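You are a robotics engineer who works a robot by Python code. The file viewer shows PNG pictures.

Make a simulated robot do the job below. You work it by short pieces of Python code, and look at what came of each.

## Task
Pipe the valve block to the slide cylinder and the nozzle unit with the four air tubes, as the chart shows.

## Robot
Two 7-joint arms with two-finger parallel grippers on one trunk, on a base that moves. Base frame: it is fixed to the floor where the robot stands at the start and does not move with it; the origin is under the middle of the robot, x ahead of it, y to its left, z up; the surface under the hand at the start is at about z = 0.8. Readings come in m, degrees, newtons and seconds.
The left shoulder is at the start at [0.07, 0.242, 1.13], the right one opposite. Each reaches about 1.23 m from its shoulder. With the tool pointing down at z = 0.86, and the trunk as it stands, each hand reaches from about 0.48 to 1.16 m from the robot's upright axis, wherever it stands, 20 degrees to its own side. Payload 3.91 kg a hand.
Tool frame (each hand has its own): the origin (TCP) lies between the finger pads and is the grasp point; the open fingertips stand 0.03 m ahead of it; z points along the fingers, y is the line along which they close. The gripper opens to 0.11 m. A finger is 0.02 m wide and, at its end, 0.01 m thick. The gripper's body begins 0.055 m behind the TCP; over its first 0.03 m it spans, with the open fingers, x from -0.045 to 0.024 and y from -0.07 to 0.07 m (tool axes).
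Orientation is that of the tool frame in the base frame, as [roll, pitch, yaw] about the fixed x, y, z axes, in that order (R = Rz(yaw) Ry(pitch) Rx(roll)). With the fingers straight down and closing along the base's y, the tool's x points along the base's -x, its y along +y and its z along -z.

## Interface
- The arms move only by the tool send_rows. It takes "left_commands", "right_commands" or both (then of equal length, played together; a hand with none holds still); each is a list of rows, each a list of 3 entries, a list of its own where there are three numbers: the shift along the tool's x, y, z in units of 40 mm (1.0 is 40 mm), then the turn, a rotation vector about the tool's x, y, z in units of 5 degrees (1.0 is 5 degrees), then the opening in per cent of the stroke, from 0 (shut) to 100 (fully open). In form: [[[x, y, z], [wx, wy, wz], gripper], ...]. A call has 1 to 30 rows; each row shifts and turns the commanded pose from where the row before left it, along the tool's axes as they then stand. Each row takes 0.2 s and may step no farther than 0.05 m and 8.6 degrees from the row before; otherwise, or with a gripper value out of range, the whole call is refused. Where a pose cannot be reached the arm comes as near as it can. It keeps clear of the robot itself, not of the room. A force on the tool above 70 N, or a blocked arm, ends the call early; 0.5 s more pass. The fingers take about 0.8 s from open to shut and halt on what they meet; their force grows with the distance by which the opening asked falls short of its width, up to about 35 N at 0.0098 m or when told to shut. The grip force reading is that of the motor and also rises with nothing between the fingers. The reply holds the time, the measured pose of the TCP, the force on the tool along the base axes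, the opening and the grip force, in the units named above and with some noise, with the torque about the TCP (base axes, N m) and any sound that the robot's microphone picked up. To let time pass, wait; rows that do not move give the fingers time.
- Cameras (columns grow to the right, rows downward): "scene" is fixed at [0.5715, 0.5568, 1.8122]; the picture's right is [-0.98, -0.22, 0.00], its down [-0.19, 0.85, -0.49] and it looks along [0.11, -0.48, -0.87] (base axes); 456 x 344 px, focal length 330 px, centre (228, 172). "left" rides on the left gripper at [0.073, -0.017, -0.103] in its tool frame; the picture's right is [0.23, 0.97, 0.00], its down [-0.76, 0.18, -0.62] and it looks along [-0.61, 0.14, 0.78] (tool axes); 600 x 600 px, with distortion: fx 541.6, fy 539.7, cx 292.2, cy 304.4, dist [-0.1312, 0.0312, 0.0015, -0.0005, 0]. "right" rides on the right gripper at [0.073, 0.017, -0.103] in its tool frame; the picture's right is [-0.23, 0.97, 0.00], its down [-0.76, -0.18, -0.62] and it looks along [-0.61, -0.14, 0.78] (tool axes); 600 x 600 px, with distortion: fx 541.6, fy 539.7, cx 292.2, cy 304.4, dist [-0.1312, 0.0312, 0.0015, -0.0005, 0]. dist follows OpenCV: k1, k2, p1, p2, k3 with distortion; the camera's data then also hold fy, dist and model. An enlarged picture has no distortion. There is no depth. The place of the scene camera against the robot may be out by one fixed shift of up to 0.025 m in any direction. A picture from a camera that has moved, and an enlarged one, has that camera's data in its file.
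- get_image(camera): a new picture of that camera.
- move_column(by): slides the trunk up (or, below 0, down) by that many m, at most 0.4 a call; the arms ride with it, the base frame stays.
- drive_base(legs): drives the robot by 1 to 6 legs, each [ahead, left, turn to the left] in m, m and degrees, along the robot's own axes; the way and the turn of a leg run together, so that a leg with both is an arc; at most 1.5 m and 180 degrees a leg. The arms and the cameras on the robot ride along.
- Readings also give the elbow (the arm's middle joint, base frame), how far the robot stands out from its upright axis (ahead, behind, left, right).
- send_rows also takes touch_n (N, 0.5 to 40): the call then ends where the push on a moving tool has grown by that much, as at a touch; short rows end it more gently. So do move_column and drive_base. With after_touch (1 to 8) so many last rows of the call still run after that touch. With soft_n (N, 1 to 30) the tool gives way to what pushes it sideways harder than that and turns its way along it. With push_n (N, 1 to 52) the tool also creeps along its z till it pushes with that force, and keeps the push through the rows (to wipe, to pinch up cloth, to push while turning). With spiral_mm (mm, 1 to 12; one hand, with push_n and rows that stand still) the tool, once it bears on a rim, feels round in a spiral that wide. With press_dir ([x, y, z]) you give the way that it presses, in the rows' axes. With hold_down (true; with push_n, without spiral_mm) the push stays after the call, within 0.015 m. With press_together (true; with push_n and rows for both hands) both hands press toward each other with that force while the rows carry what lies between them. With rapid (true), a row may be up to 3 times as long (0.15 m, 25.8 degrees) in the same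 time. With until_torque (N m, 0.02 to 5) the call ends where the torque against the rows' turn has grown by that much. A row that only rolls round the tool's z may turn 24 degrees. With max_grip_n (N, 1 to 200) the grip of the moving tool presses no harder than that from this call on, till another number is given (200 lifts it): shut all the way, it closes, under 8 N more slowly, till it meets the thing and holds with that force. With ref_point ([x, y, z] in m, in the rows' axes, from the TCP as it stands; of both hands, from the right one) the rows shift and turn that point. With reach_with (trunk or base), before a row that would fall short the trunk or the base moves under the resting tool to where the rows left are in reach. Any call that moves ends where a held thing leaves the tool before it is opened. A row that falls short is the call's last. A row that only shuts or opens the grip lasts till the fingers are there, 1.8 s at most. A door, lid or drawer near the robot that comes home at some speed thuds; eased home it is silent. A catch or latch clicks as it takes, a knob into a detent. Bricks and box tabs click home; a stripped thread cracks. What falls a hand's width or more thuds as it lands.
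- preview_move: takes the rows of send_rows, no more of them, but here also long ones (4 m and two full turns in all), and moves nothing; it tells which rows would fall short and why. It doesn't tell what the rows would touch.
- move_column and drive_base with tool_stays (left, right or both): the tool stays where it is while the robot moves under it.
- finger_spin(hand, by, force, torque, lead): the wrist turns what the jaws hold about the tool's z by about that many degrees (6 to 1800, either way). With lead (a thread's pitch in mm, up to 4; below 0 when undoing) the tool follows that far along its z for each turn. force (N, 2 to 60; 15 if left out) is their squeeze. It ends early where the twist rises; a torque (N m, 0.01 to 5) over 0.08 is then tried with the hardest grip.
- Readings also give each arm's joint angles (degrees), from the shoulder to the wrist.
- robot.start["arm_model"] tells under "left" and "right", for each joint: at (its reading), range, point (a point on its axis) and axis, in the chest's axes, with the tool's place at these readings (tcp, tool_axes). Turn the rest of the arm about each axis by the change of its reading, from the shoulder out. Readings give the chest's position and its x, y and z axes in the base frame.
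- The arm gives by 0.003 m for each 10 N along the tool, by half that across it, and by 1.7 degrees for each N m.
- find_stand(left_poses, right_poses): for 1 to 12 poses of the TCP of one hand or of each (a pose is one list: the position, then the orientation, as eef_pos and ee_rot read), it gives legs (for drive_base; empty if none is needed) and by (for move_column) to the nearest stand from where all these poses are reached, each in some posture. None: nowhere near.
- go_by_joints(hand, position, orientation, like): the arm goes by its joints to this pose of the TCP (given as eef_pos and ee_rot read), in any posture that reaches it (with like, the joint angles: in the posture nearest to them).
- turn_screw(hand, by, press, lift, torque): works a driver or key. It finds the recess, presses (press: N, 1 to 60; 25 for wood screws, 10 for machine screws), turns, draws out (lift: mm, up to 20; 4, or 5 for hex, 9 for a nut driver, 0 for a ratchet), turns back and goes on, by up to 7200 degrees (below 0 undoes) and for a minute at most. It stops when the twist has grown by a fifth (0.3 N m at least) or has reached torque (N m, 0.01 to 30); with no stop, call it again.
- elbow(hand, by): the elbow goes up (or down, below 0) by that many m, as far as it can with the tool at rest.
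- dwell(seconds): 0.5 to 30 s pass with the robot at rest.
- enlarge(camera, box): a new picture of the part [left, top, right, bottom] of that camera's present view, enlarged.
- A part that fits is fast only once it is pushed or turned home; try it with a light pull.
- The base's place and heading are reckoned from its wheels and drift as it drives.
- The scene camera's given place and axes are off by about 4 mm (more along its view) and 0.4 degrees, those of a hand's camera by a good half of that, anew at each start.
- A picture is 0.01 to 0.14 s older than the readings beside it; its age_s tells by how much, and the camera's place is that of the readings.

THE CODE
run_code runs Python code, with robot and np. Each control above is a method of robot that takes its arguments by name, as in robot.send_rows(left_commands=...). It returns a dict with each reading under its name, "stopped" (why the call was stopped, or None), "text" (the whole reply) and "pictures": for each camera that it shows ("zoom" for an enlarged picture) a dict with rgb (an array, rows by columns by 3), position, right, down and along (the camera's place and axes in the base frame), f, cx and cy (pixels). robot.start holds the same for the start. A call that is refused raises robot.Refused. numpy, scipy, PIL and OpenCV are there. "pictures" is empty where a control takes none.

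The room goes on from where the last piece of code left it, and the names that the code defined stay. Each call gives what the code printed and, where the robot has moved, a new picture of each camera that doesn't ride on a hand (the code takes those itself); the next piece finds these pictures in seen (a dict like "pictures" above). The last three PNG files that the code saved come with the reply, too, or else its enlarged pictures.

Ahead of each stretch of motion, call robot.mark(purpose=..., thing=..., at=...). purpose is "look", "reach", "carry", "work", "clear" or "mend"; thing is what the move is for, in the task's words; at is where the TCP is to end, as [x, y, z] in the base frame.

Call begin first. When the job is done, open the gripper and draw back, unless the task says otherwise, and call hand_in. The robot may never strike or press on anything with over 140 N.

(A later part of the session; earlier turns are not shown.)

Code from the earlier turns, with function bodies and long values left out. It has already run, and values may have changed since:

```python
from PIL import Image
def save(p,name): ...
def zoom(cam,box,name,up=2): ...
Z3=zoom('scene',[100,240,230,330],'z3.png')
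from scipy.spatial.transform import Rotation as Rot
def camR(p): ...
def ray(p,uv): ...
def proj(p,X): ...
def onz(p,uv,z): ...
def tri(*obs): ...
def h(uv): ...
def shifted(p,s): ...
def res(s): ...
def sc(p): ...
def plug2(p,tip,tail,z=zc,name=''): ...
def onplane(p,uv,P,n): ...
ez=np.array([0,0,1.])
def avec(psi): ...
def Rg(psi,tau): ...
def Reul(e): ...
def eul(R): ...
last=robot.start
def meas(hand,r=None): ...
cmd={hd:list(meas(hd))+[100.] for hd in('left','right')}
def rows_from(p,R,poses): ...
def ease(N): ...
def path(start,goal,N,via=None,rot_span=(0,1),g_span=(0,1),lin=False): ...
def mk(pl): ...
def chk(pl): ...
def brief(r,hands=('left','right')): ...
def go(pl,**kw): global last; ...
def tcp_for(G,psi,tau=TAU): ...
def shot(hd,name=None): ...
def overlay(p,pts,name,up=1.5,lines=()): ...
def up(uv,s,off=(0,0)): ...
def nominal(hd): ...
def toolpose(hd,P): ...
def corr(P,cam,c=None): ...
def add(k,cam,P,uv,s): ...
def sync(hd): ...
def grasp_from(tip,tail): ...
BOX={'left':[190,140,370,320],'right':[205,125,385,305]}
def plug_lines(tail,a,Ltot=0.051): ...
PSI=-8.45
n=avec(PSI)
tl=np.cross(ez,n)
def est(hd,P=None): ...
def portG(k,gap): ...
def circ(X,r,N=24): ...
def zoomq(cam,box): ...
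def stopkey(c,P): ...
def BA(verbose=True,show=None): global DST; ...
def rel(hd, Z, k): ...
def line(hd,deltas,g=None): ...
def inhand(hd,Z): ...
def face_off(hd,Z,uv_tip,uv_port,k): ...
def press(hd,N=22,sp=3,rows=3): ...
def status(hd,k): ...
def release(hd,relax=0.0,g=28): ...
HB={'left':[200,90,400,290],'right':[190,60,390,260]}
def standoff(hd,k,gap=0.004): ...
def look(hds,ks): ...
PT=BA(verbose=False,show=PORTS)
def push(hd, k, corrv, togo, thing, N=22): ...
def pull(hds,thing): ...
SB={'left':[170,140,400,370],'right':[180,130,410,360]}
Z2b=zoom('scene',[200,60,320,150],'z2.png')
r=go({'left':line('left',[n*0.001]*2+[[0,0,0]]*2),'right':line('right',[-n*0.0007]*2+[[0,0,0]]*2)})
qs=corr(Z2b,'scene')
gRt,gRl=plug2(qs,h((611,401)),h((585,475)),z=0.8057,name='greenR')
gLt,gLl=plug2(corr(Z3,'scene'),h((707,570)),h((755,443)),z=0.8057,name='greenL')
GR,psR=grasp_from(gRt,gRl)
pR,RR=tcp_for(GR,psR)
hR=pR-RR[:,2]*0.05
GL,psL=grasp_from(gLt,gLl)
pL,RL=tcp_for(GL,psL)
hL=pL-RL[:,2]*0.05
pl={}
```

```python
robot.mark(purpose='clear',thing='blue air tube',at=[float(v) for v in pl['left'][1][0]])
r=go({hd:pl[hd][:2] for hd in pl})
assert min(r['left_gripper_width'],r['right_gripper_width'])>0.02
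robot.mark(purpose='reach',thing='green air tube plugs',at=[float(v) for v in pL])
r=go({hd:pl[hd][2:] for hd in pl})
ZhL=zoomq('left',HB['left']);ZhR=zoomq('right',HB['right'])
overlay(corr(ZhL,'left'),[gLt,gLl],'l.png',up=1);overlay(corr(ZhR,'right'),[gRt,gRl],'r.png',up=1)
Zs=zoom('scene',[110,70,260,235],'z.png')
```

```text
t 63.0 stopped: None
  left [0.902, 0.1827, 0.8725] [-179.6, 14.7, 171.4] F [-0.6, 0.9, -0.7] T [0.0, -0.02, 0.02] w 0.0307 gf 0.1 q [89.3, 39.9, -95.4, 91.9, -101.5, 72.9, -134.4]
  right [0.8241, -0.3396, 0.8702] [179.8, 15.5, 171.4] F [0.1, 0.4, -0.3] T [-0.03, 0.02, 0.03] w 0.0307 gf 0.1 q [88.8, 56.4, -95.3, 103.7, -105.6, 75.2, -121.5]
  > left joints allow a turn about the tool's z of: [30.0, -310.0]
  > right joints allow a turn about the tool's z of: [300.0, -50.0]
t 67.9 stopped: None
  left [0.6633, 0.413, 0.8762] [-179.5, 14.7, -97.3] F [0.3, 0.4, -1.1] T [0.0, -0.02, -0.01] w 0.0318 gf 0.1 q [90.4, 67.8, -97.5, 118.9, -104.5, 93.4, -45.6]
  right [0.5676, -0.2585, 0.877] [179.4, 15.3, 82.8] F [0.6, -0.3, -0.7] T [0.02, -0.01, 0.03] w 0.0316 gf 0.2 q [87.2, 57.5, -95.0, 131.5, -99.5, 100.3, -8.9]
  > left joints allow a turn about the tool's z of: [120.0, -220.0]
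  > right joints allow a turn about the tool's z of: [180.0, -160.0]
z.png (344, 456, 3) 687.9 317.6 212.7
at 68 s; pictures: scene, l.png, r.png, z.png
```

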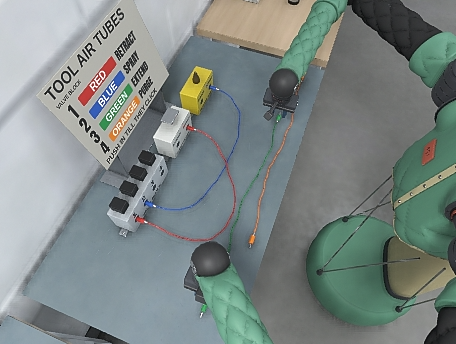

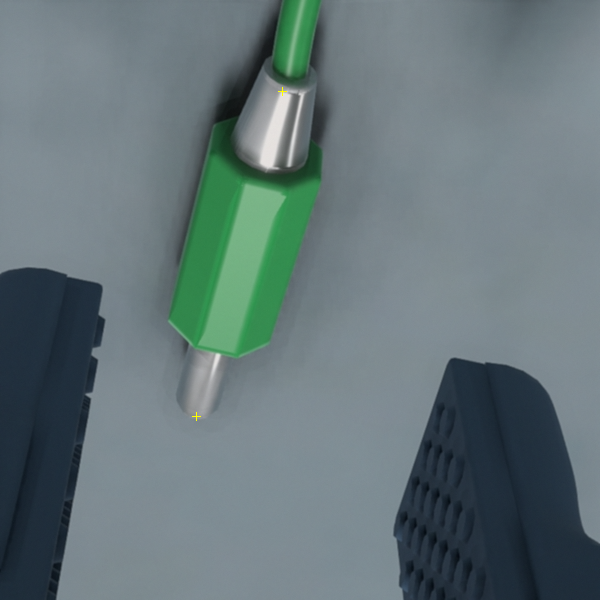

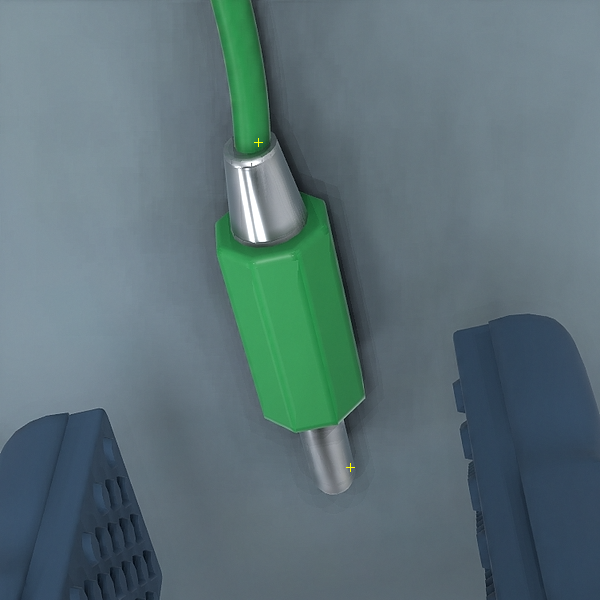

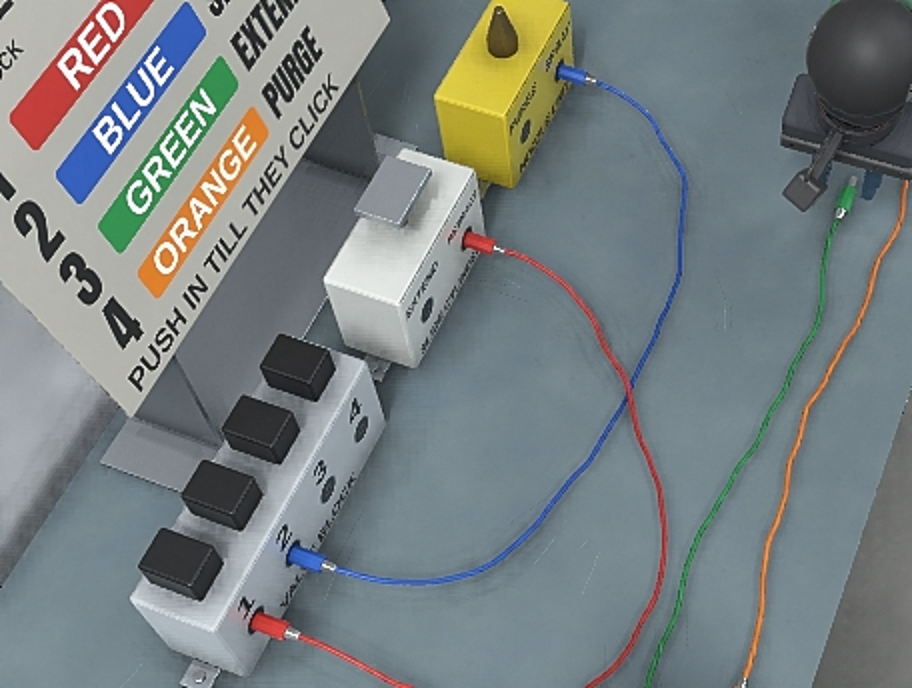

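```python
def go(pl,**kw):
    global last
    r=robot.send_rows(**mk(pl),**kw); last=r
    for hd,ps in pl.items():
        if r['stopped']: cmd[hd]=[meas(hd)[0],ps[-1][1],ps[-1][2]]
        else: cmd[hd]=list(ps[-1])
    brief(r,tuple(pl.keys())); return r
a1,b1=plug2(corr(ZhL,'left'),(199,402),(291,74),z=0.8057,name='L');a2,b2=plug2(corr(ZhR,'right'),(335,477),(251,148),z=0.8057,name='R')
GL,psL=grasp_from(0.6*a1+0.4*gLt,0.6*b1+0.4*gLl);pL,RL=tcp_for(GL,psL)
GR,psR=grasp_from(0.6*a2+0.4*gRt,0.6*b2+0.4*gRl);pR,RR=tcp_for(GR,psR)
for hd in('left','right'): cmd[hd][0],cmd[hd][1]=est(hd)
robot.mark(purpose='reach',thing='green air tube plugs',at=[float(v) for v in pL])
r=go({'left':path(cmd['left'],(pL,RL,27),6,rot_span=(0,.7)),'right':path(cmd['right'],(pR,RR,27),6,rot_span=(0,.7))})
zg={hd:est(hd)[0][2] for hd in('left','right')}
print(est('left')[0],pL,est('right')[0],pR)
Image.fromarray(np.hstack([zoomq('left',BOX['left'])['rgb'],zoomq('right',BOX['right'])['rgb']]).astype(np.uint8)).save('c.png')
```

```text
L tip [0.671  0.4586 0.8057] tail [0.6638 0.4088 0.8057] L 0.0503 yaw 81.8
R tip [ 0.5576 -0.3108  0.8057] tail [ 0.5649 -0.2605  0.8057] L 0.0508 yaw -98.3
t 69.8 stopped: None
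  left [0.6664, 0.4223, 0.8347] [-179.8, 15.1, -97.8] F [-0.2, 0.9, -0.6] T [-0.01, 0.0, -0.01] w 0.0296 gf 0.0 q [87.2, 67.6, -98.7, 117.4, -107.6, 90.5, -46.5]
  right [0.5628, -0.2731, 0.8324] [179.7, 15.0, 82.3] F [0.2, 0.1, 0.1] T [0.01, -0.03, 0.0] w 0.0297 gf 0.1 q [83.6, 59.0, -96.6, 130.7, -103.7, 97.6, -9.7]
  > left joints allow a turn about the tool's z of: [120.0, -220.0]
  > right joints allow a turn about the tool's z of: [180.0, -160.0]
[0.6662 0.4224 0.8339] [0.666  0.4231 0.8329] [ 0.5632 -0.274   0.833 ] [ 0.5635 -0.2738  0.8329]
at 70 s; pictures: scene, c.png
```

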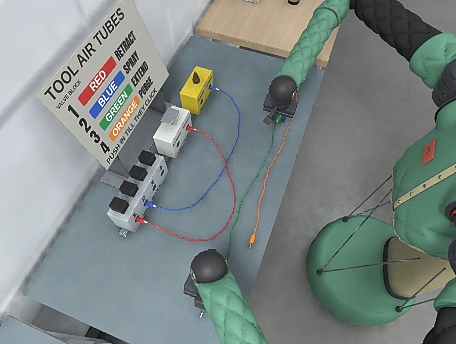

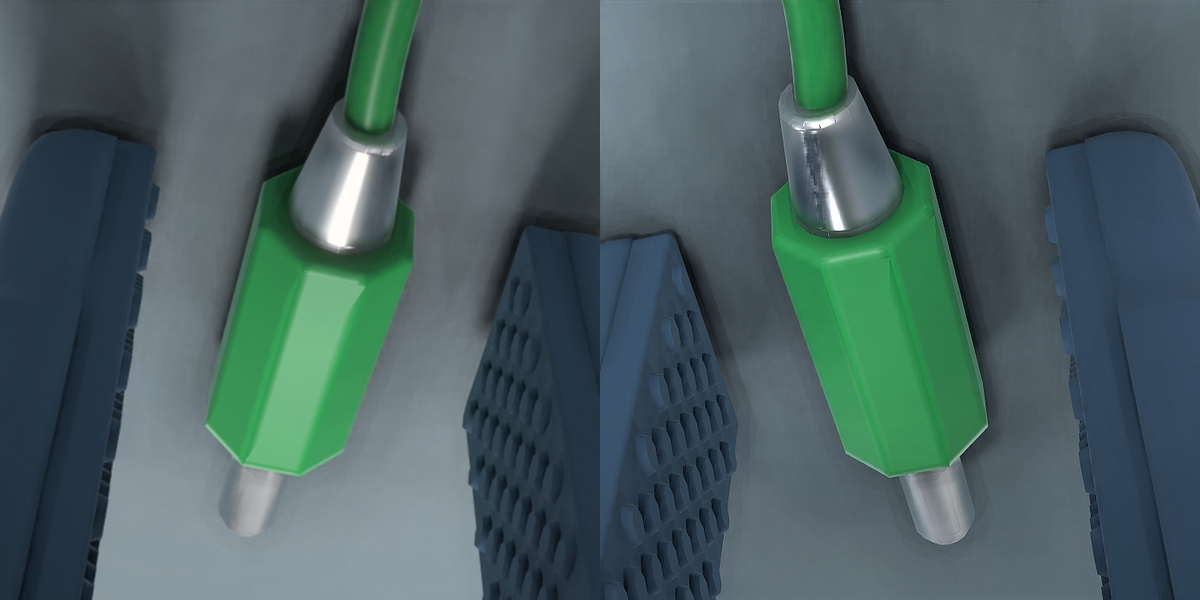

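```python
r=go({hd:line(hd,[[0,0,0]],g=0) for hd in('left','right')})
assert all(0.009<r[hd+'_gripper_width']<0.015 for hd in('left','right'))
ZgL=zoomq('left',BOX['left']);ZgR=zoomq('right',BOX['right'])
Image.fromarray(np.hstack([ZgL['rgb'],ZgR['rgb']]).astype(np.uint8)).save('c.png')
for hd in('left','right'):
    e=est(hd);zg[hd]=(zg[hd]+e[0][2])/2;cmd[hd][0]=(cmd[hd][0]+2*e[0])/3;cmd[hd][1]=Rot.from_matrix([cmd[hd][1],e[1]]).mean().as_matrix()
print(zg)
LAT={'left':-0.0004,'right':0.0}
def standoff(hd,k,gap=0.006):
    t,T=tcp_for(PT[k]-n*(0.0305+gap)+tl*LAT[hd],PSI); t[2]=zg[hd]+0.039; return t,T
aL,AL=standoff('left','p3');aR,AR=standoff('right','ext')
sL,sR=cmd['left'][0],cmd['right'][0]
pl={'left':path(cmd['left'],(aL,AL,0),22,via=[sL+[0.01,-0.005,0.06],np.array([0.82,0.37,0.92]),aL-n*0.09+[0,0,0.02]],rot_span=(0.05,0.85)),
    'right':path(cmd['right'],(aR,AR,0),22,via=[sR+[0.01,0.005,0.06],np.array([0.72,-0.24,0.92]),aR-n*0.09+[0,0,0.02]],rot_span=(0.05,0.85))}
chk(pl)
for hd in pl: print(np.array([p[0] for p in pl[hd]])[1::2])
pl2={hd:pl[hd]+[(pl[hd][-1][0]+n*0.022,pl[hd][-1][1],0)] for hd in pl}
print(robot.preview_move(**mk(pl2))['text'])
```

```text
t 70.6 stopped: None
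  left [0.6663, 0.4227, 0.8351] [-179.9, 15.0, -97.8] F [-0.2, -0.4, 0.0] T [0.01, 0.03, -0.04] w 0.0118 gf 34.6 q [87.3, 67.6, -98.7, 117.4, -107.6, 90.5, -46.6]
  right [0.5628, -0.2733, 0.8323] [179.7, 15.0, 82.4] F [-0.5, 0.0, -0.9] T [-0.02, 0.04, -0.01] w 0.0121 gf 34.8 q [83.6, 59.0, -96.7, 130.7, -103.7, 97.6, -9.7]
  > left joints allow a turn about the tool's z of: [120.0, -220.0]
  > right joints allow a turn about the tool's z of: [180.0, -160.0]
{'left': np.float64(0.8340692771890179), 'right': np.float64(0.8329721347486314)}
left_commands 22 max step 0.0226 max turn 6.42
right_commands 22 max step 0.0225 max turn 6.33
[[0.6754 0.4186 0.8538]
 [0.6961 0.4058 0.8725]
 [0.7217 0.3829 0.8862]
 [0.7469 0.351  0.8946]
 [0.7689 0.3128 0.8984]
 [0.7872 0.2715 0.8985]
 [0.8029 0.2302 0.8958]
 [0.8176 0.1916 0.8911]
 [0.8337 0.1587 0.885 ]
 [0.8532 0.1361 0.8784]
 [0.8735 0.1277 0.8731]]
[[ 0.5729 -0.2707  0.8528]
 [ 0.5951 -0.2613  0.8714]
 [ 0.6247 -0.2441  0.885 ]
 [ 0.6568 -0.2197  0.8936]
 [ 0.6886 -0.1895  0.8976]
 [ 0.7187 -0.1562  0.8979]
 [ 0.7468 -0.1224  0.8953]
 [ 0.7734 -0.0912  0.8904]
 [ 0.7997 -0.0662  0.8841]
 [ 0.8258 -0.052   0.8772]
 [ 0.8476 -0.0505  0.872 ]]
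every row is in reach
at 71 s; pictures: scene, c.png
```

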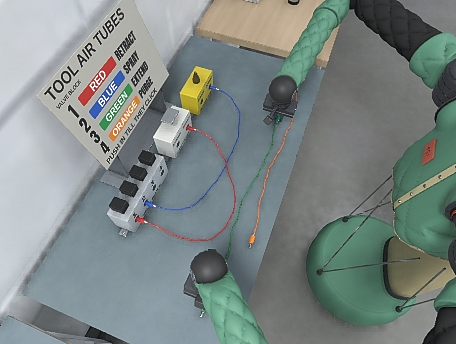

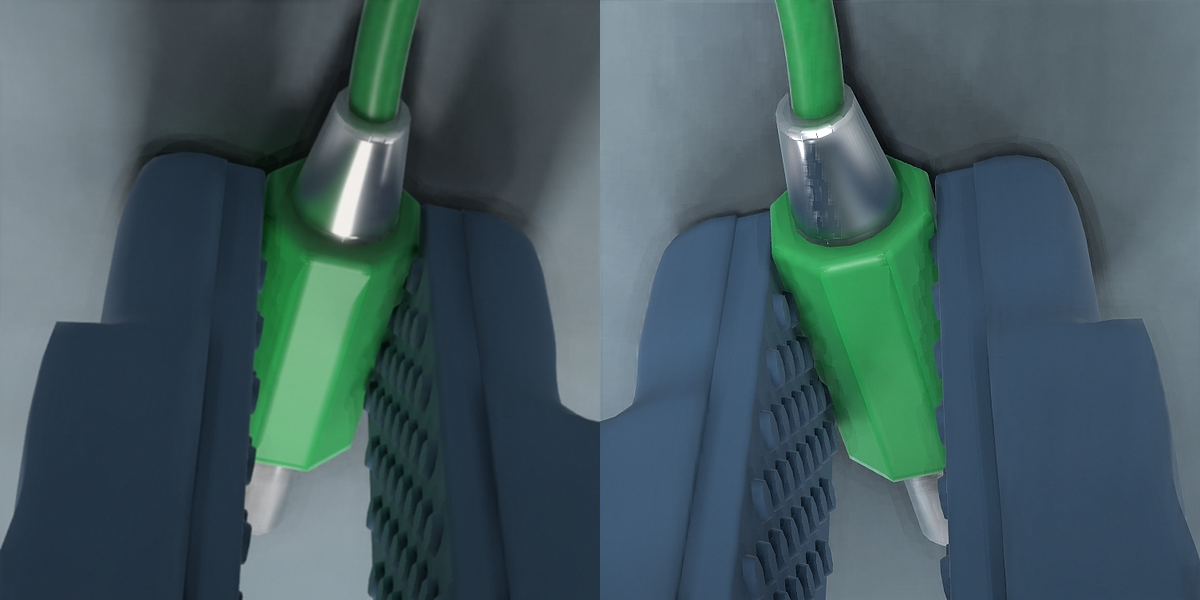

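```python
robot.mark(purpose='carry',thing='green air tube to valve port 3 and EXTEND',at=[float(v) for v in aL])
r=go(pl)
look(('left','right'),('p3','ext'))
Zs=zoom('scene',[130,110,280,260],'z.png')
```

```text
t 75.5 stopped: None
  left [0.8736, 0.1253, 0.8722] [-179.9, 15.1, 171.4] F [0.3, -0.6, 0.5] T [-0.02, -0.02, 0.04] w 0.0118 gf 34.8 q [89.6, 37.0, -95.9, 95.7, -103.6, 74.0, -127.5]
  right [0.8452, -0.0501, 0.8723] [179.9, 15.3, 171.7] F [0.2, -0.2, -0.3] T [0.0, 0.0, 0.0] w 0.0121 gf 34.7 q [89.2, 30.5, -95.5, 97.1, -107.0, 80.2, -102.9]
  > left joints allow a turn about the tool's z of: [40.0, -330.0]
  > right joints allow a turn about the tool's z of: [300.0, -70.0]
left G to port: n 35.7 left 2.0 up -1.6 mm [-179.8846   15.1443  171.4122]
  px per mm along n [-3.0315  9.8551] left [16.5067  2.9923] up [-1.4836 13.3567]
right G to port: n 38.0 left 0.0 up -1.8 mm [179.9296  15.2473 171.732 ]
  px per mm along n [ 3.2624 10.2501] left [16.7548 -3.0757] up [ 1.3668 13.3749]
z.png (344, 456, 3) 756.7 280.7 142.2
at 75 s; pictures: scene, l.png, r.png, z.png
```

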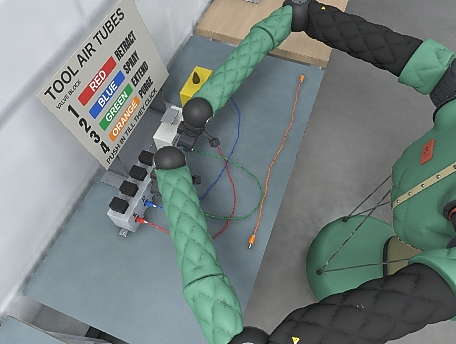

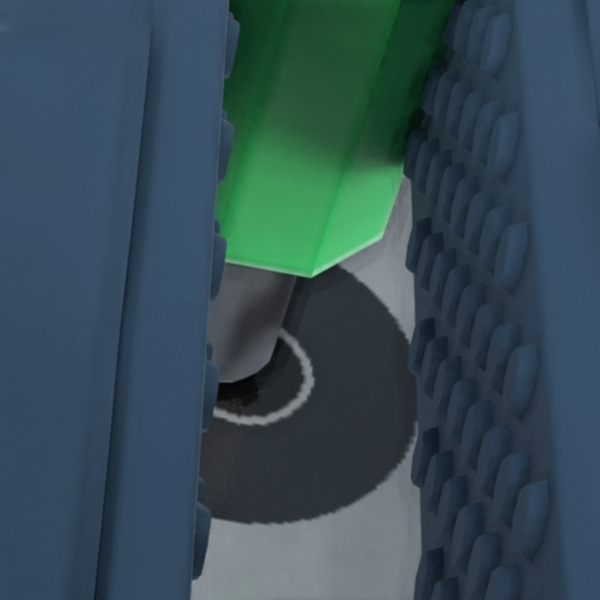

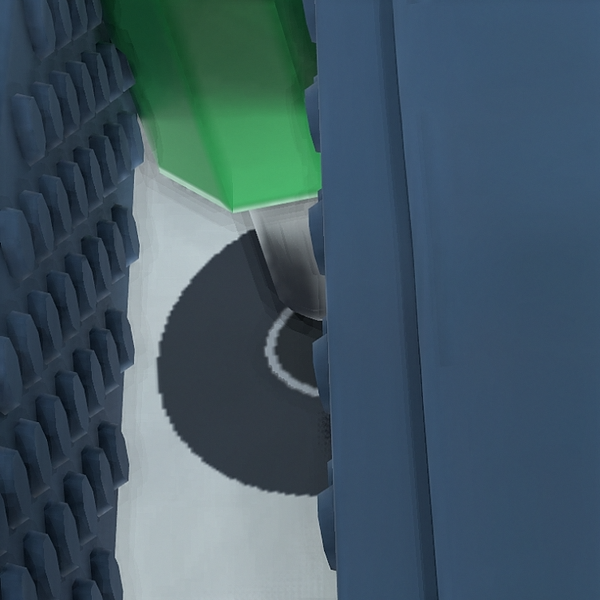

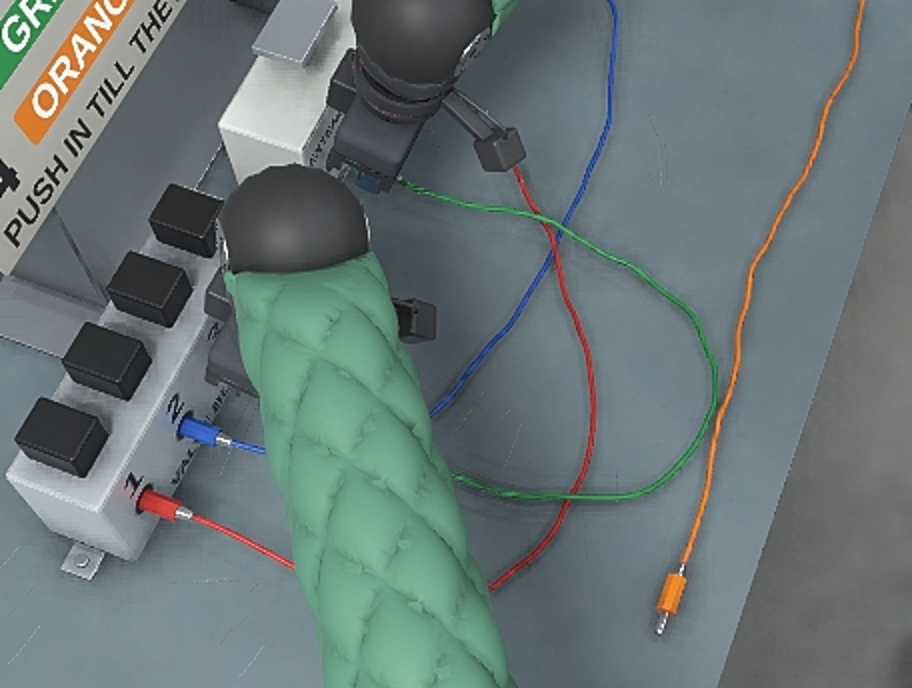

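```python
r=push('left','p3',tl*0.0021-ez*0.0009,0.0155,'green air tube into valve port 3')
save(zoomq('left',SB['left']),'l.png')
Zs=zoom('scene',[165,122,200,157],'z.png')
```

```text
t 79.3 stopped: stopped in row 17 (left hand): the force on the tool changed by as much as was asked; the commanded pose now lies on the row's line, as far along as the tool got
  left [0.8928, 0.1244, 0.8725] [-180.0, 14.4, 171.5] F [-4.1, -0.1, 0.2] T [0.02, 0.1, 0.06] w 0.0118 gf 35.2 q [90.3, 35.5, -96.7, 92.3, -101.8, 73.8, -129.4]
  > left joints allow a turn about the tool's z of: [40.0, -310.0]
  > heard: snap
  > stopped in row 17 (left hand): the force on the tool changed by as much as was asked; the commanded pose now lies on the row's line, as far along as the tool got
left G to port: n 16.5 left 0.1 up -2.4 mm [-179.9971   14.4131  171.4527]
z.png (344, 456, 3) 3242.9 675.2 491.4
at 79 s; pictures: scene, l.png, z.png
```

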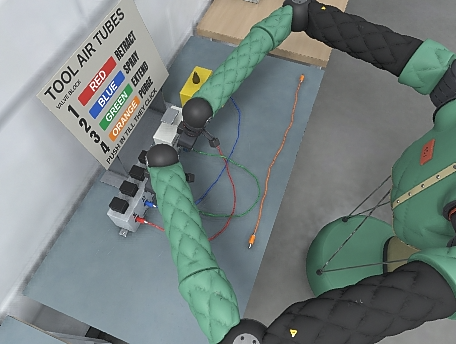

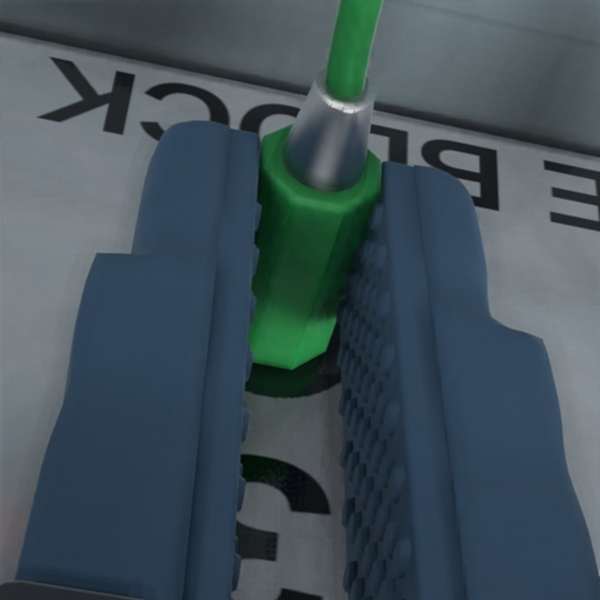

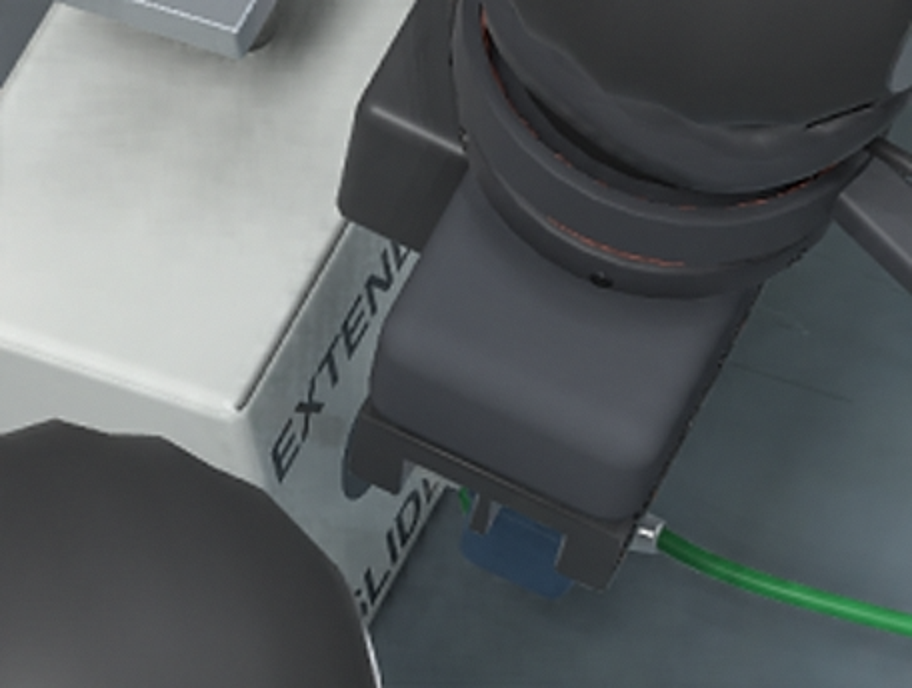

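```python
r=push('right','ext',-tl*0.0005-ez*0.0006,0.019,'green air tube into EXTEND')
save(zoomq('right',SB['right']),'r.png')
```

```text
t 83.3 stopped: stopped in row 17 (right hand): the force on the tool changed by as much as was asked; the commanded pose now lies on the row's line, as far along as the tool got
  right [0.8694, -0.0542, 0.8715] [-179.7, 14.5, 171.6] F [-5.6, -1.9, -0.1] T [-0.08, 0.1, -0.09] w 0.0121 gf 34.9 q [89.2, 29.4, -95.4, 93.3, -105.7, 80.1, -105.6]
  > right joints allow a turn about the tool's z of: [310.0, -60.0]
  > heard: snap
  > stopped in row 17 (right hand): the force on the tool changed by as much as was asked; the commanded pose now lies on the row's line, as far along as the tool got
right G to port: n 14.1 left 0.7 up -1.7 mm [-179.703    14.5059  171.594 ]
at 83 s; pictures: scene, r.png
```

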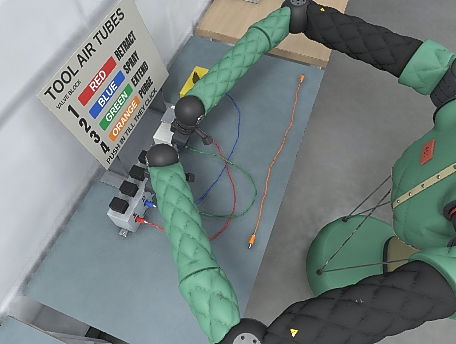

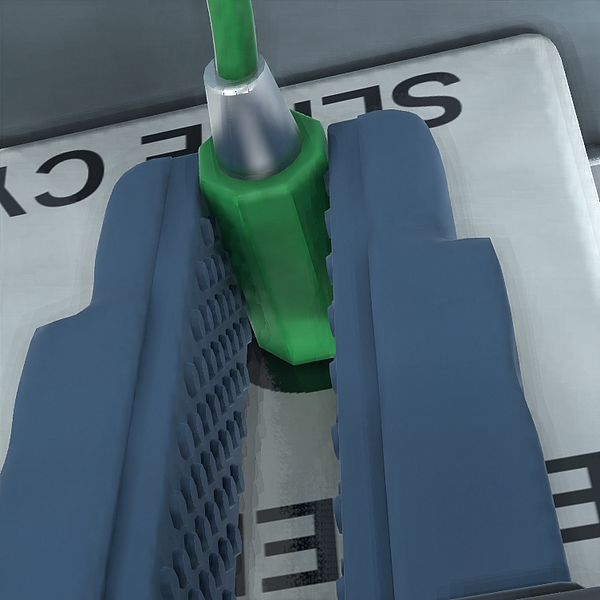

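```python
def pull(amts,thing):
    hds=list(amts)
    robot.mark(purpose='work',thing='light pull on the '+thing,at=[float(v) for v in cmd[hds[0]][0]-n*0.003])
    r=go({hd:line(hd,[-n*amts[hd]/3]*3+[[0,0,0]]*2) for hd in hds})
    for hd in hds: print(hd,'mean force',r.get(hd+'_mean force'))
    return r
r=pull({'left':0.0037,'right':0.0043},'green air tube plugs')
status('left','p3');status('right','ext')
Zo1=zoom('scene',[280,60,320,100],'z2.png')
Zo2=zoom('scene',[215,175,295,255],'z3.png')
```

```text
t 84.4 stopped: None
  left [0.8918, 0.125, 0.8729] [179.9, 15.1, 171.3] F [9.6, -5.2, 0.0] T [-0.13, -0.27, -0.07] w 0.0118 gf 35.2 q [90.3, 36.0, -96.7, 93.2, -102.6, 73.4, -128.9]
  right [0.868, -0.0542, 0.869] [-179.9, 15.9, 171.8] F [9.3, -2.6, -0.7] T [-0.09, -0.18, -0.05] w 0.0121 gf 34.8 q [89.3, 29.9, -95.6, 94.6, -107.2, 79.5, -104.8]
  > left joints allow a turn about the tool's z of: [40.0, -310.0]
  > right joints allow a turn about the tool's z of: [300.0, -60.0]
left mean force [8.81, -4.58, 1.28]
right mean force [8.97, -2.86, 0.13]
left G to port: n 17.5 left 0.2 up -1.5 mm [179.9259  15.1092 171.3222]
right G to port: n 14.8 left 0.7 up 0.1 mm [-179.987    15.8438  171.801 ]
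z2.png (344, 456, 3) 2837.6 -391.2 963.2
z3.png (344, 456, 3) 1418.8 111.9 -12.9
at 84 s; pictures: scene, z2.png, z3.png
```

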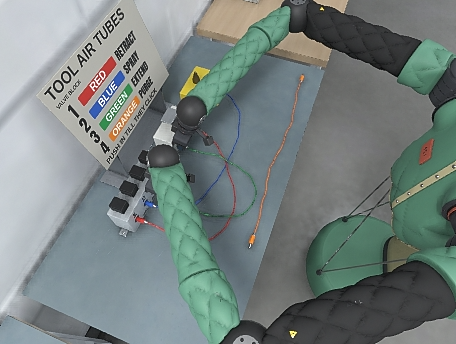

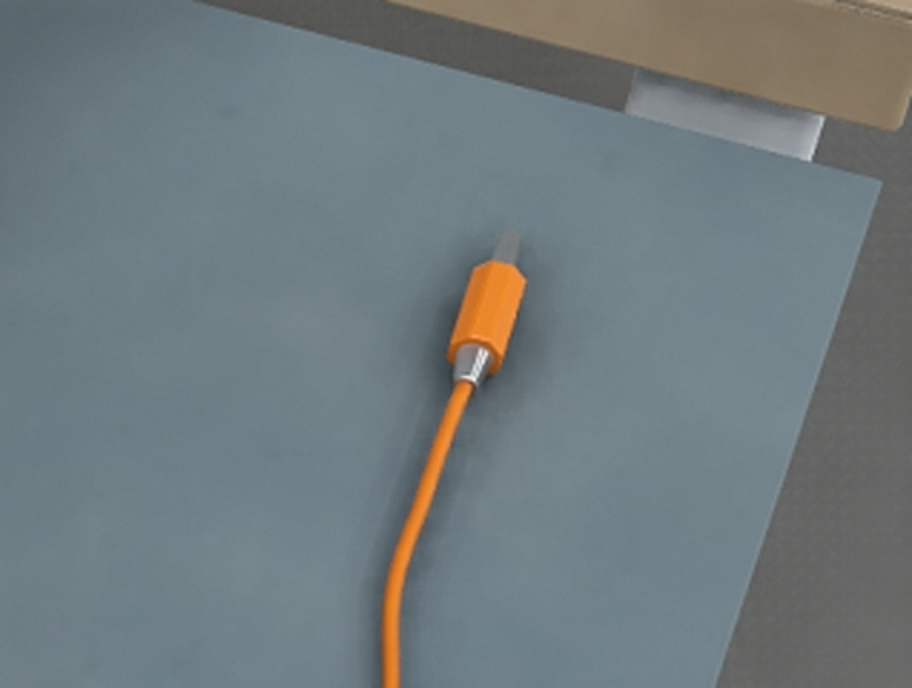

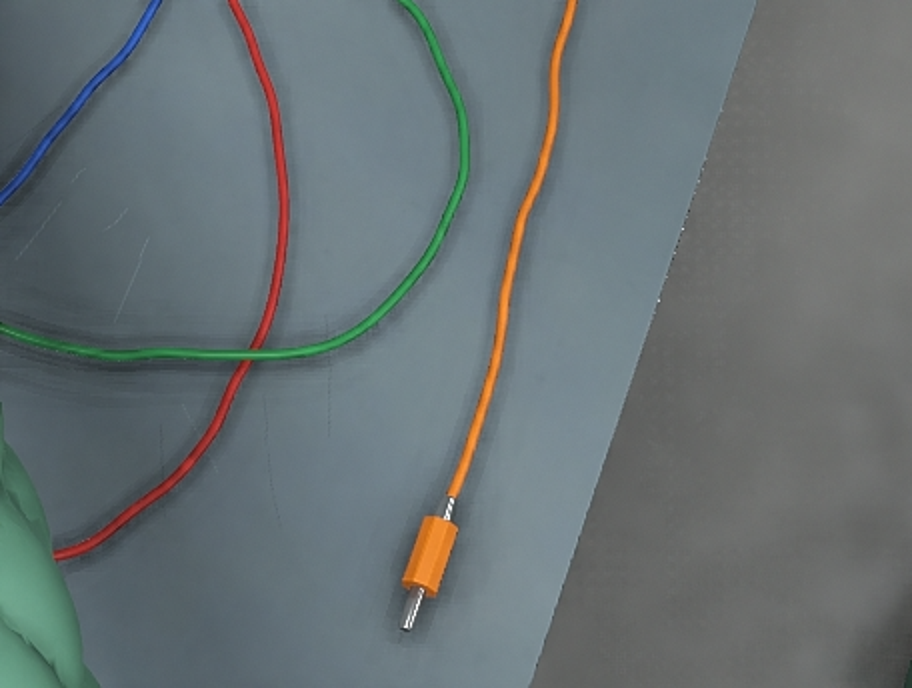

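```python
oRt,oRl=plug2(corr(Zo1,'scene'),h((510,236)),h((468,379)),z=0.8057,name='orangeR')
oLt,oLl=plug2(corr(Zo2,'scene'),h((406,628)),h((451,498)),z=0.8057,name='orangeL')
GR,psR=grasp_from(oRt,oRl);pR,RR=tcp_for(GR,psR);hR=pR-RR[:,2]*0.05
GL,psL=grasp_from(oLt,oLl);pL,RL=tcp_for(GL,psL);hL=pL-RL[:,2]*0.05
pl={}
for hd,rx,goal in(('left',0.002,(hL,RL,30)),('right',0.002,(hR,RR,30))):
    ps=release(hd,rx);s=ps[-1];upv=-s[1][:,2]
    ps+=path(s,goal,23,via=[s[0]+upv*0.09,s[0]+upv*0.09,goal[0]-goal[1][:,2]*0.06],rot_span=(0.15,0.97))
    pl[hd]=ps
chk(pl)
for hd in pl: print(np.array([p[0] for p in pl[hd]])[:8])
pl2={'left':pl['left']+[(pL,RL,28)],'right':pl['right']+[(pR,RR,28)]}
print(robot.preview_move(**mk(pl2))['text'])
```

```text
orangeR tip [ 0.4971 -0.5359  0.8057] tail [ 0.5017 -0.4866  0.8057] L 0.0495 yaw -95.3
orangeL tip [0.5769 0.2397 0.8057] tail [0.57   0.1886 0.8057] L 0.0515 yaw 82.3
left_commands 25 max step 0.0209 max turn 6.01
right_commands 25 max step 0.0336 max turn 5.75
[[0.8911 0.1246 0.8725]
 [0.8911 0.1246 0.8725]
 [0.8887 0.125  0.8816]
 [0.8855 0.1255 0.8925]
 [0.881  0.1262 0.9049]
 [0.8739 0.1272 0.9178]
 [0.8625 0.129  0.9291]
 [0.8471 0.1314 0.9369]]
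[[ 0.8671 -0.0539  0.8715]
 [ 0.8671 -0.0539  0.8715]
 [ 0.8631 -0.0534  0.8861]
 [ 0.8571 -0.0546  0.9033]
 [ 0.8464 -0.0615  0.92  ]
 [ 0.8313 -0.0758  0.9312]
 [ 0.8141 -0.0944  0.9376]
 [ 0.7957 -0.1153  0.9411]]
every row is in reach
at 84 s; pictures: scene
```

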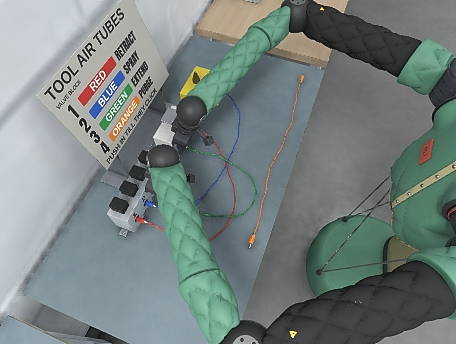

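```python
robot.mark(purpose='clear',thing='green air tube',at=[float(v) for v in pl['left'][1][0]])
r=go({hd:pl[hd][:2] for hd in pl})
assert min(r['left_gripper_width'],r['right_gripper_width'])>0.02
robot.mark(purpose='reach',thing='orange air tube plugs',at=[float(v) for v in pL])
r=go({hd:pl[hd][2:] for hd in pl})
ZhL=zoomq('left',HB['left']);ZhR=zoomq('right',HB['right'])
overlay(corr(ZhL,'left'),[oLt,oLl],'l.png',up=1);overlay(corr(ZhR,'right'),[oRt,oRl],'r.png',up=1)
Zs=zoom('scene',[110,70,260,235],'z.png')
```

```text
t 85.6 stopped: None
  left [0.892, 0.1259, 0.8707] [179.7, 14.4, 171.2] F [0.0, 0.4, 0.0] T [-0.03, 0.0, 0.0] w 0.0307 gf 0.0 q [90.3, 35.6, -96.7, 92.6, -102.0, 73.9, -129.3]
  right [0.8663, -0.0534, 0.8719] [179.7, 15.1, 171.7] F [-0.9, 0.7, 0.1] T [-0.03, 0.02, 0.01] w 0.031 gf 0.0 q [89.2, 29.9, -95.3, 94.2, -106.4, 79.4, -105.2]
  > left joints allow a turn about the tool's z of: [40.0, -310.0]
  > right joints allow a turn about the tool's z of: [300.0, -60.0]
t 91.3 stopped: None
  left [0.5692, 0.1914, 0.8832] [179.3, 15.2, -98.0] F [0.8, -0.8, -0.4] T [-0.01, 0.01, 0.0] w 0.0317 gf 0.1 q [90.9, 49.4, -98.5, 131.1, -98.7, 98.4, -16.0]
  right [0.5037, -0.4869, 0.8801] [179.6, 14.9, 85.2] F [0.2, -0.5, -0.4] T [-0.05, -0.03, 0.01] w 0.0316 gf 0.1 q [86.0, 86.7, -93.9, 134.2, -105.3, 95.9, -37.3]
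  > left joints allow a turn about the tool's z of: [150.0, -190.0]
  > right joints allow a turn about the tool's z of: [210.0, -130.0]
z.png (344, 456, 3) 687.9 317.6 212.7
at 91 s; pictures: scene, l.png, r.png, z.png
```

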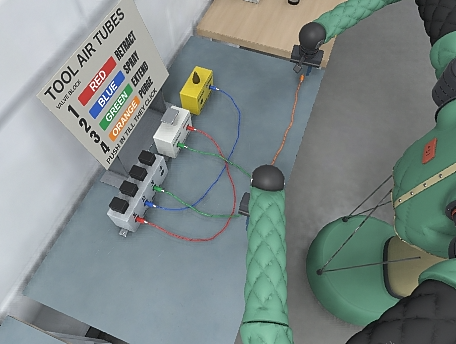

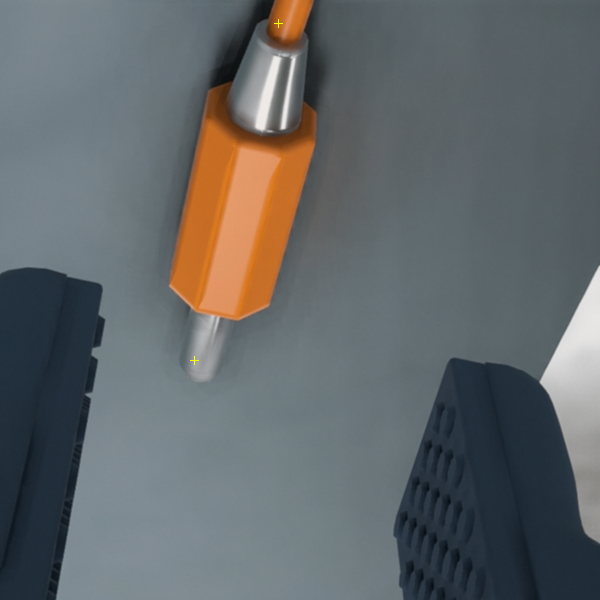

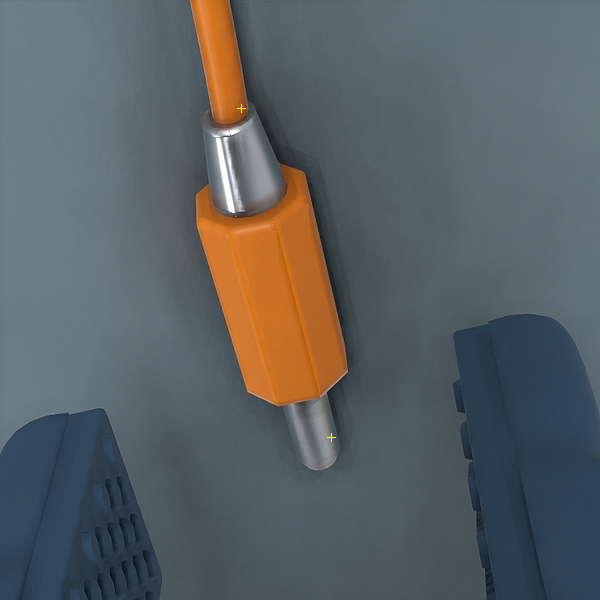

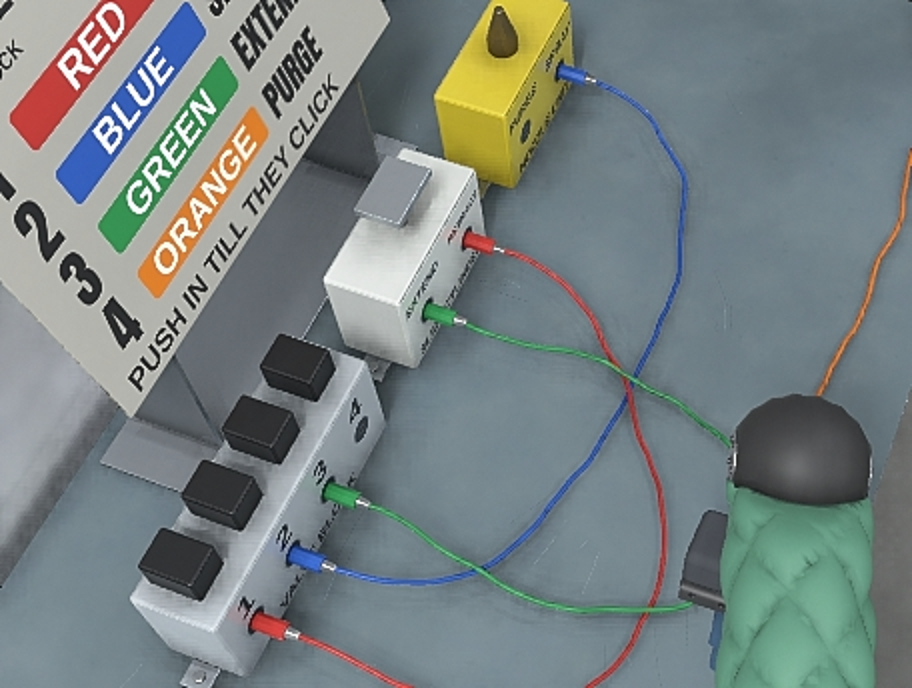

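```python
a1,b1=plug2(corr(ZhL,'left'),(200,366),(283,37),z=0.8057,name='L');a2,b2=plug2(corr(ZhR,'right'),(320,453),(229,119),z=0.8057,name='R')
GL,psL=grasp_from(0.7*a1+0.3*oLt,0.7*b1+0.3*oLl);pL,RL=tcp_for(GL,psL)
GR,psR=grasp_from(0.7*a2+0.3*oRt,0.7*b2+0.3*oRl);pR,RR=tcp_for(GR,psR)
for hd in('left','right'): cmd[hd][0],cmd[hd][1]=est(hd)
robot.mark(purpose='reach',thing='orange air tube plugs',at=[float(v) for v in pL])
r=go({'left':path(cmd['left'],(pL,RL,27),6,rot_span=(0,.7)),'right':path(cmd['right'],(pR,RR,27),6,rot_span=(0,.7))})
zg={hd:est(hd)[0][2] for hd in('left','right')}
print(est('left')[0],pL,est('right')[0],pR)
Image.fromarray(np.hstack([zoomq('left',BOX['left'])['rgb'],zoomq('right',BOX['right'])['rgb']]).astype(np.uint8)).save('c.png')
```

```text
L tip [0.5762 0.2406 0.8057] tail [0.5694 0.1902 0.8057] L 0.0508 yaw 82.4
R tip [ 0.4949 -0.538   0.8057] tail [ 0.5    -0.4874  0.8057] L 0.0509 yaw -95.8
t 92.9 stopped: None
  left [0.5728, 0.2005, 0.8332] [179.8, 15.0, -97.7] F [-0.8, 0.5, -0.1] T [0.0, 0.0, 0.01] w 0.0298 gf 0.0 q [87.2, 50.2, -100.6, 129.9, -104.3, 95.7, -17.0]
  right [0.4985, -0.5006, 0.8335] [-179.8, 14.8, 84.0] F [0.2, 0.6, 0.0] T [0.01, 0.03, -0.02] w 0.0302 gf 0.1 q [81.9, 87.1, -96.0, 132.6, -109.1, 91.7, -36.8]
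  > left joints allow a turn about the tool's z of: [150.0, -190.0]
  > right joints allow a turn about the tool's z of: [210.0, -130.0]
[0.5733 0.2016 0.8331] [0.5714 0.2031 0.8329] [ 0.499  -0.501   0.8334] [ 0.4992 -0.5006  0.8329]
at 93 s; pictures: scene, c.png
```

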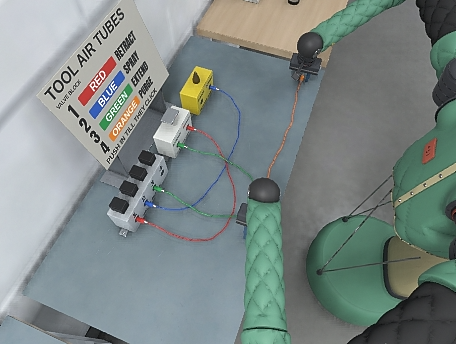

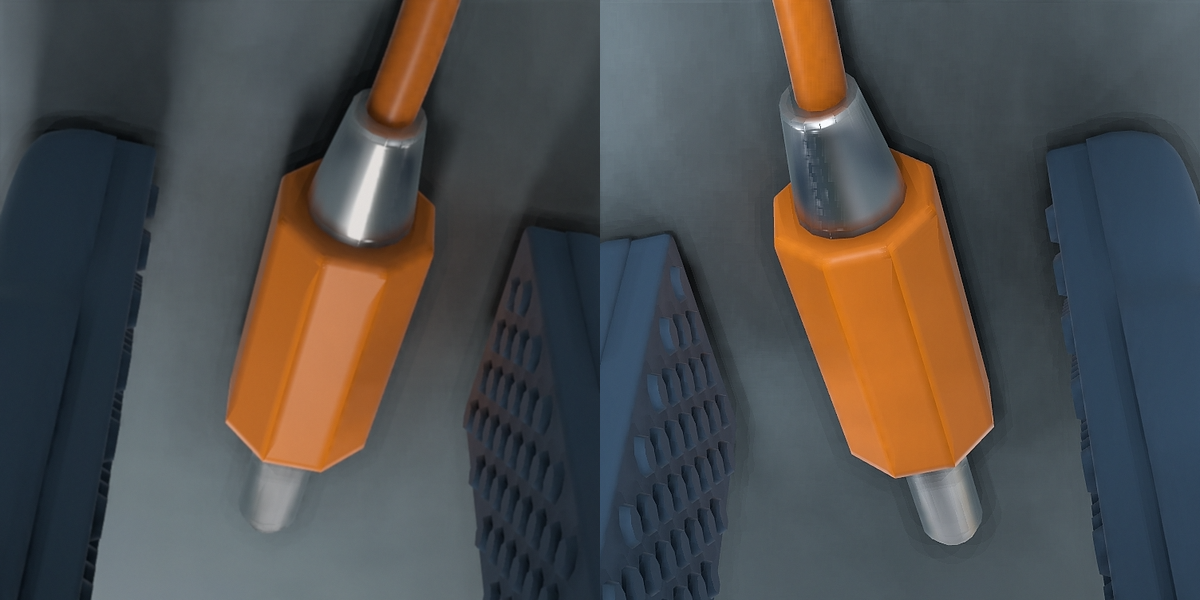

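```python
r=go({hd:line(hd,[[0,0,0]],g=0) for hd in('left','right')})
assert all(0.009<r[hd+'_gripper_width']<0.015 for hd in('left','right'))
ZgL=zoomq('left',BOX['left']);ZgR=zoomq('right',BOX['right'])
Image.fromarray(np.hstack([ZgL['rgb'],ZgR['rgb']]).astype(np.uint8)).save('c.png')
for hd in('left','right'):
    e=est(hd);zg[hd]=(zg[hd]+e[0][2])/2;cmd[hd][0]=(cmd[hd][0]+2*e[0])/3;cmd[hd][1]=Rot.from_matrix([cmd[hd][1],e[1]]).mean().as_matrix()
print(zg)
LAT={'left':0.0,'right':0.0}
def standoff(hd,k,gap=0.006):
    t,T=tcp_for(PT[k]-n*(0.0308+gap)+tl*LAT[hd],PSI); t[2]=zg[hd]+0.0385; return t,T
aL,AL=standoff('left','p4');aR,AR=standoff('right','pur')
sL,sR=cmd['left'][0],cmd['right'][0]
pl={'left':path(cmd['left'],(aL,AL,0),22,via=[sL+[0.005,-0.015,0.08],np.array([0.70,0.15,0.93]),aL-n*0.09+[0,0,0.025]],rot_span=(0.05,0.85)),
    'right':path(cmd['right'],(aR,AR,0),22,via=[sR+[0.005,0.015,0.08],np.array([0.64,-0.42,0.93]),aR-n*0.09+[0,0,0.025]],rot_span=(0.05,0.85))}
chk(pl)
print('span',max(np.linalg.norm(a[0]-b[0]) for a,b in zip(pl['left'],pl['right'])),np.linalg.norm(sL-sR))
pl2={hd:pl[hd]+[(pl[hd][-1][0]+n*0.022,pl[hd][-1][1],0)] for hd in pl}
t=robot.preview_move(**mk(pl2))['text'];print(t);assert 'every row is in reach' in t
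robot.mark(purpose='carry',thing='orange air tube to valve port 4 and PURGE',at=[float(v) for v in aL])
r=go(pl)
look(('left','right'),('p4','pur'))
```

```text
t 93.7 stopped: None
  left [0.5723, 0.2016, 0.8338] [-179.6, 15.3, -97.7] F [0.2, 0.5, -0.7] T [0.0, 0.0, 0.0] w 0.012 gf 35.0 q [87.2, 50.2, -100.7, 130.2, -104.8, 95.8, -16.7]
  right [0.4989, -0.5003, 0.8336] [-179.8, 15.4, 84.0] F [-0.5, -0.9, 1.5] T [0.01, -0.04, -0.02] w 0.0116 gf 34.8 q [81.8, 86.9, -96.0, 132.7, -109.5, 92.0, -36.5]
  > left joints allow a turn about the tool's z of: [150.0, -190.0]
  > right joints allow a turn about the tool's z of: [210.0, -130.0]
{'left': np.float64(0.8332024194236474), 'right': np.float64(0.8333424779827692)}
left_commands 22 max step 0.0204 max turn 6.43
right_commands 22 max step 0.0249 max turn 6.2
span 0.7022411400379678 0.7066411434124252
every row is in reach
t 98.7 stopped: None
  left [0.8644, 0.0718, 0.8707] [-179.9, 15.0, 172.0] F [-0.3, 0.6, 0.4] T [0.01, -0.03, 0.0] w 0.0115 gf 35.1 q [91.3, 32.6, -98.3, 95.5, -102.8, 73.5, -122.5]
  right [0.8184, -0.2585, 0.8708] [179.9, 15.0, 171.2] F [0.4, -0.2, 0.3] T [-0.01, 0.02, -0.01] w 0.0116 gf 34.8 q [89.8, 50.4, -96.3, 105.3, -106.0, 77.0, -114.0]
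  > left joints allow a turn about the tool's z of: [50.0, -330.0]
  > right joints allow a turn about the tool's z of: [290.0, -60.0]
left G to port: n 36.7 left -0.7 up 0.3 mm [-179.9426   14.9815  172.0207]
  px per mm along n [-3.0315  9.8551] left [16.4737  3.0778] up [-1.4392 13.3238]
right G to port: n 33.8 left -0.4 up -1.3 mm [179.8565  14.9197 171.2362]
  px per mm along n [ 3.2624 10.2501] left [16.7259 -3.1902] up [ 1.3879 13.3035]
at 99 s; pictures: scene, c.png, l.png, r.png
```

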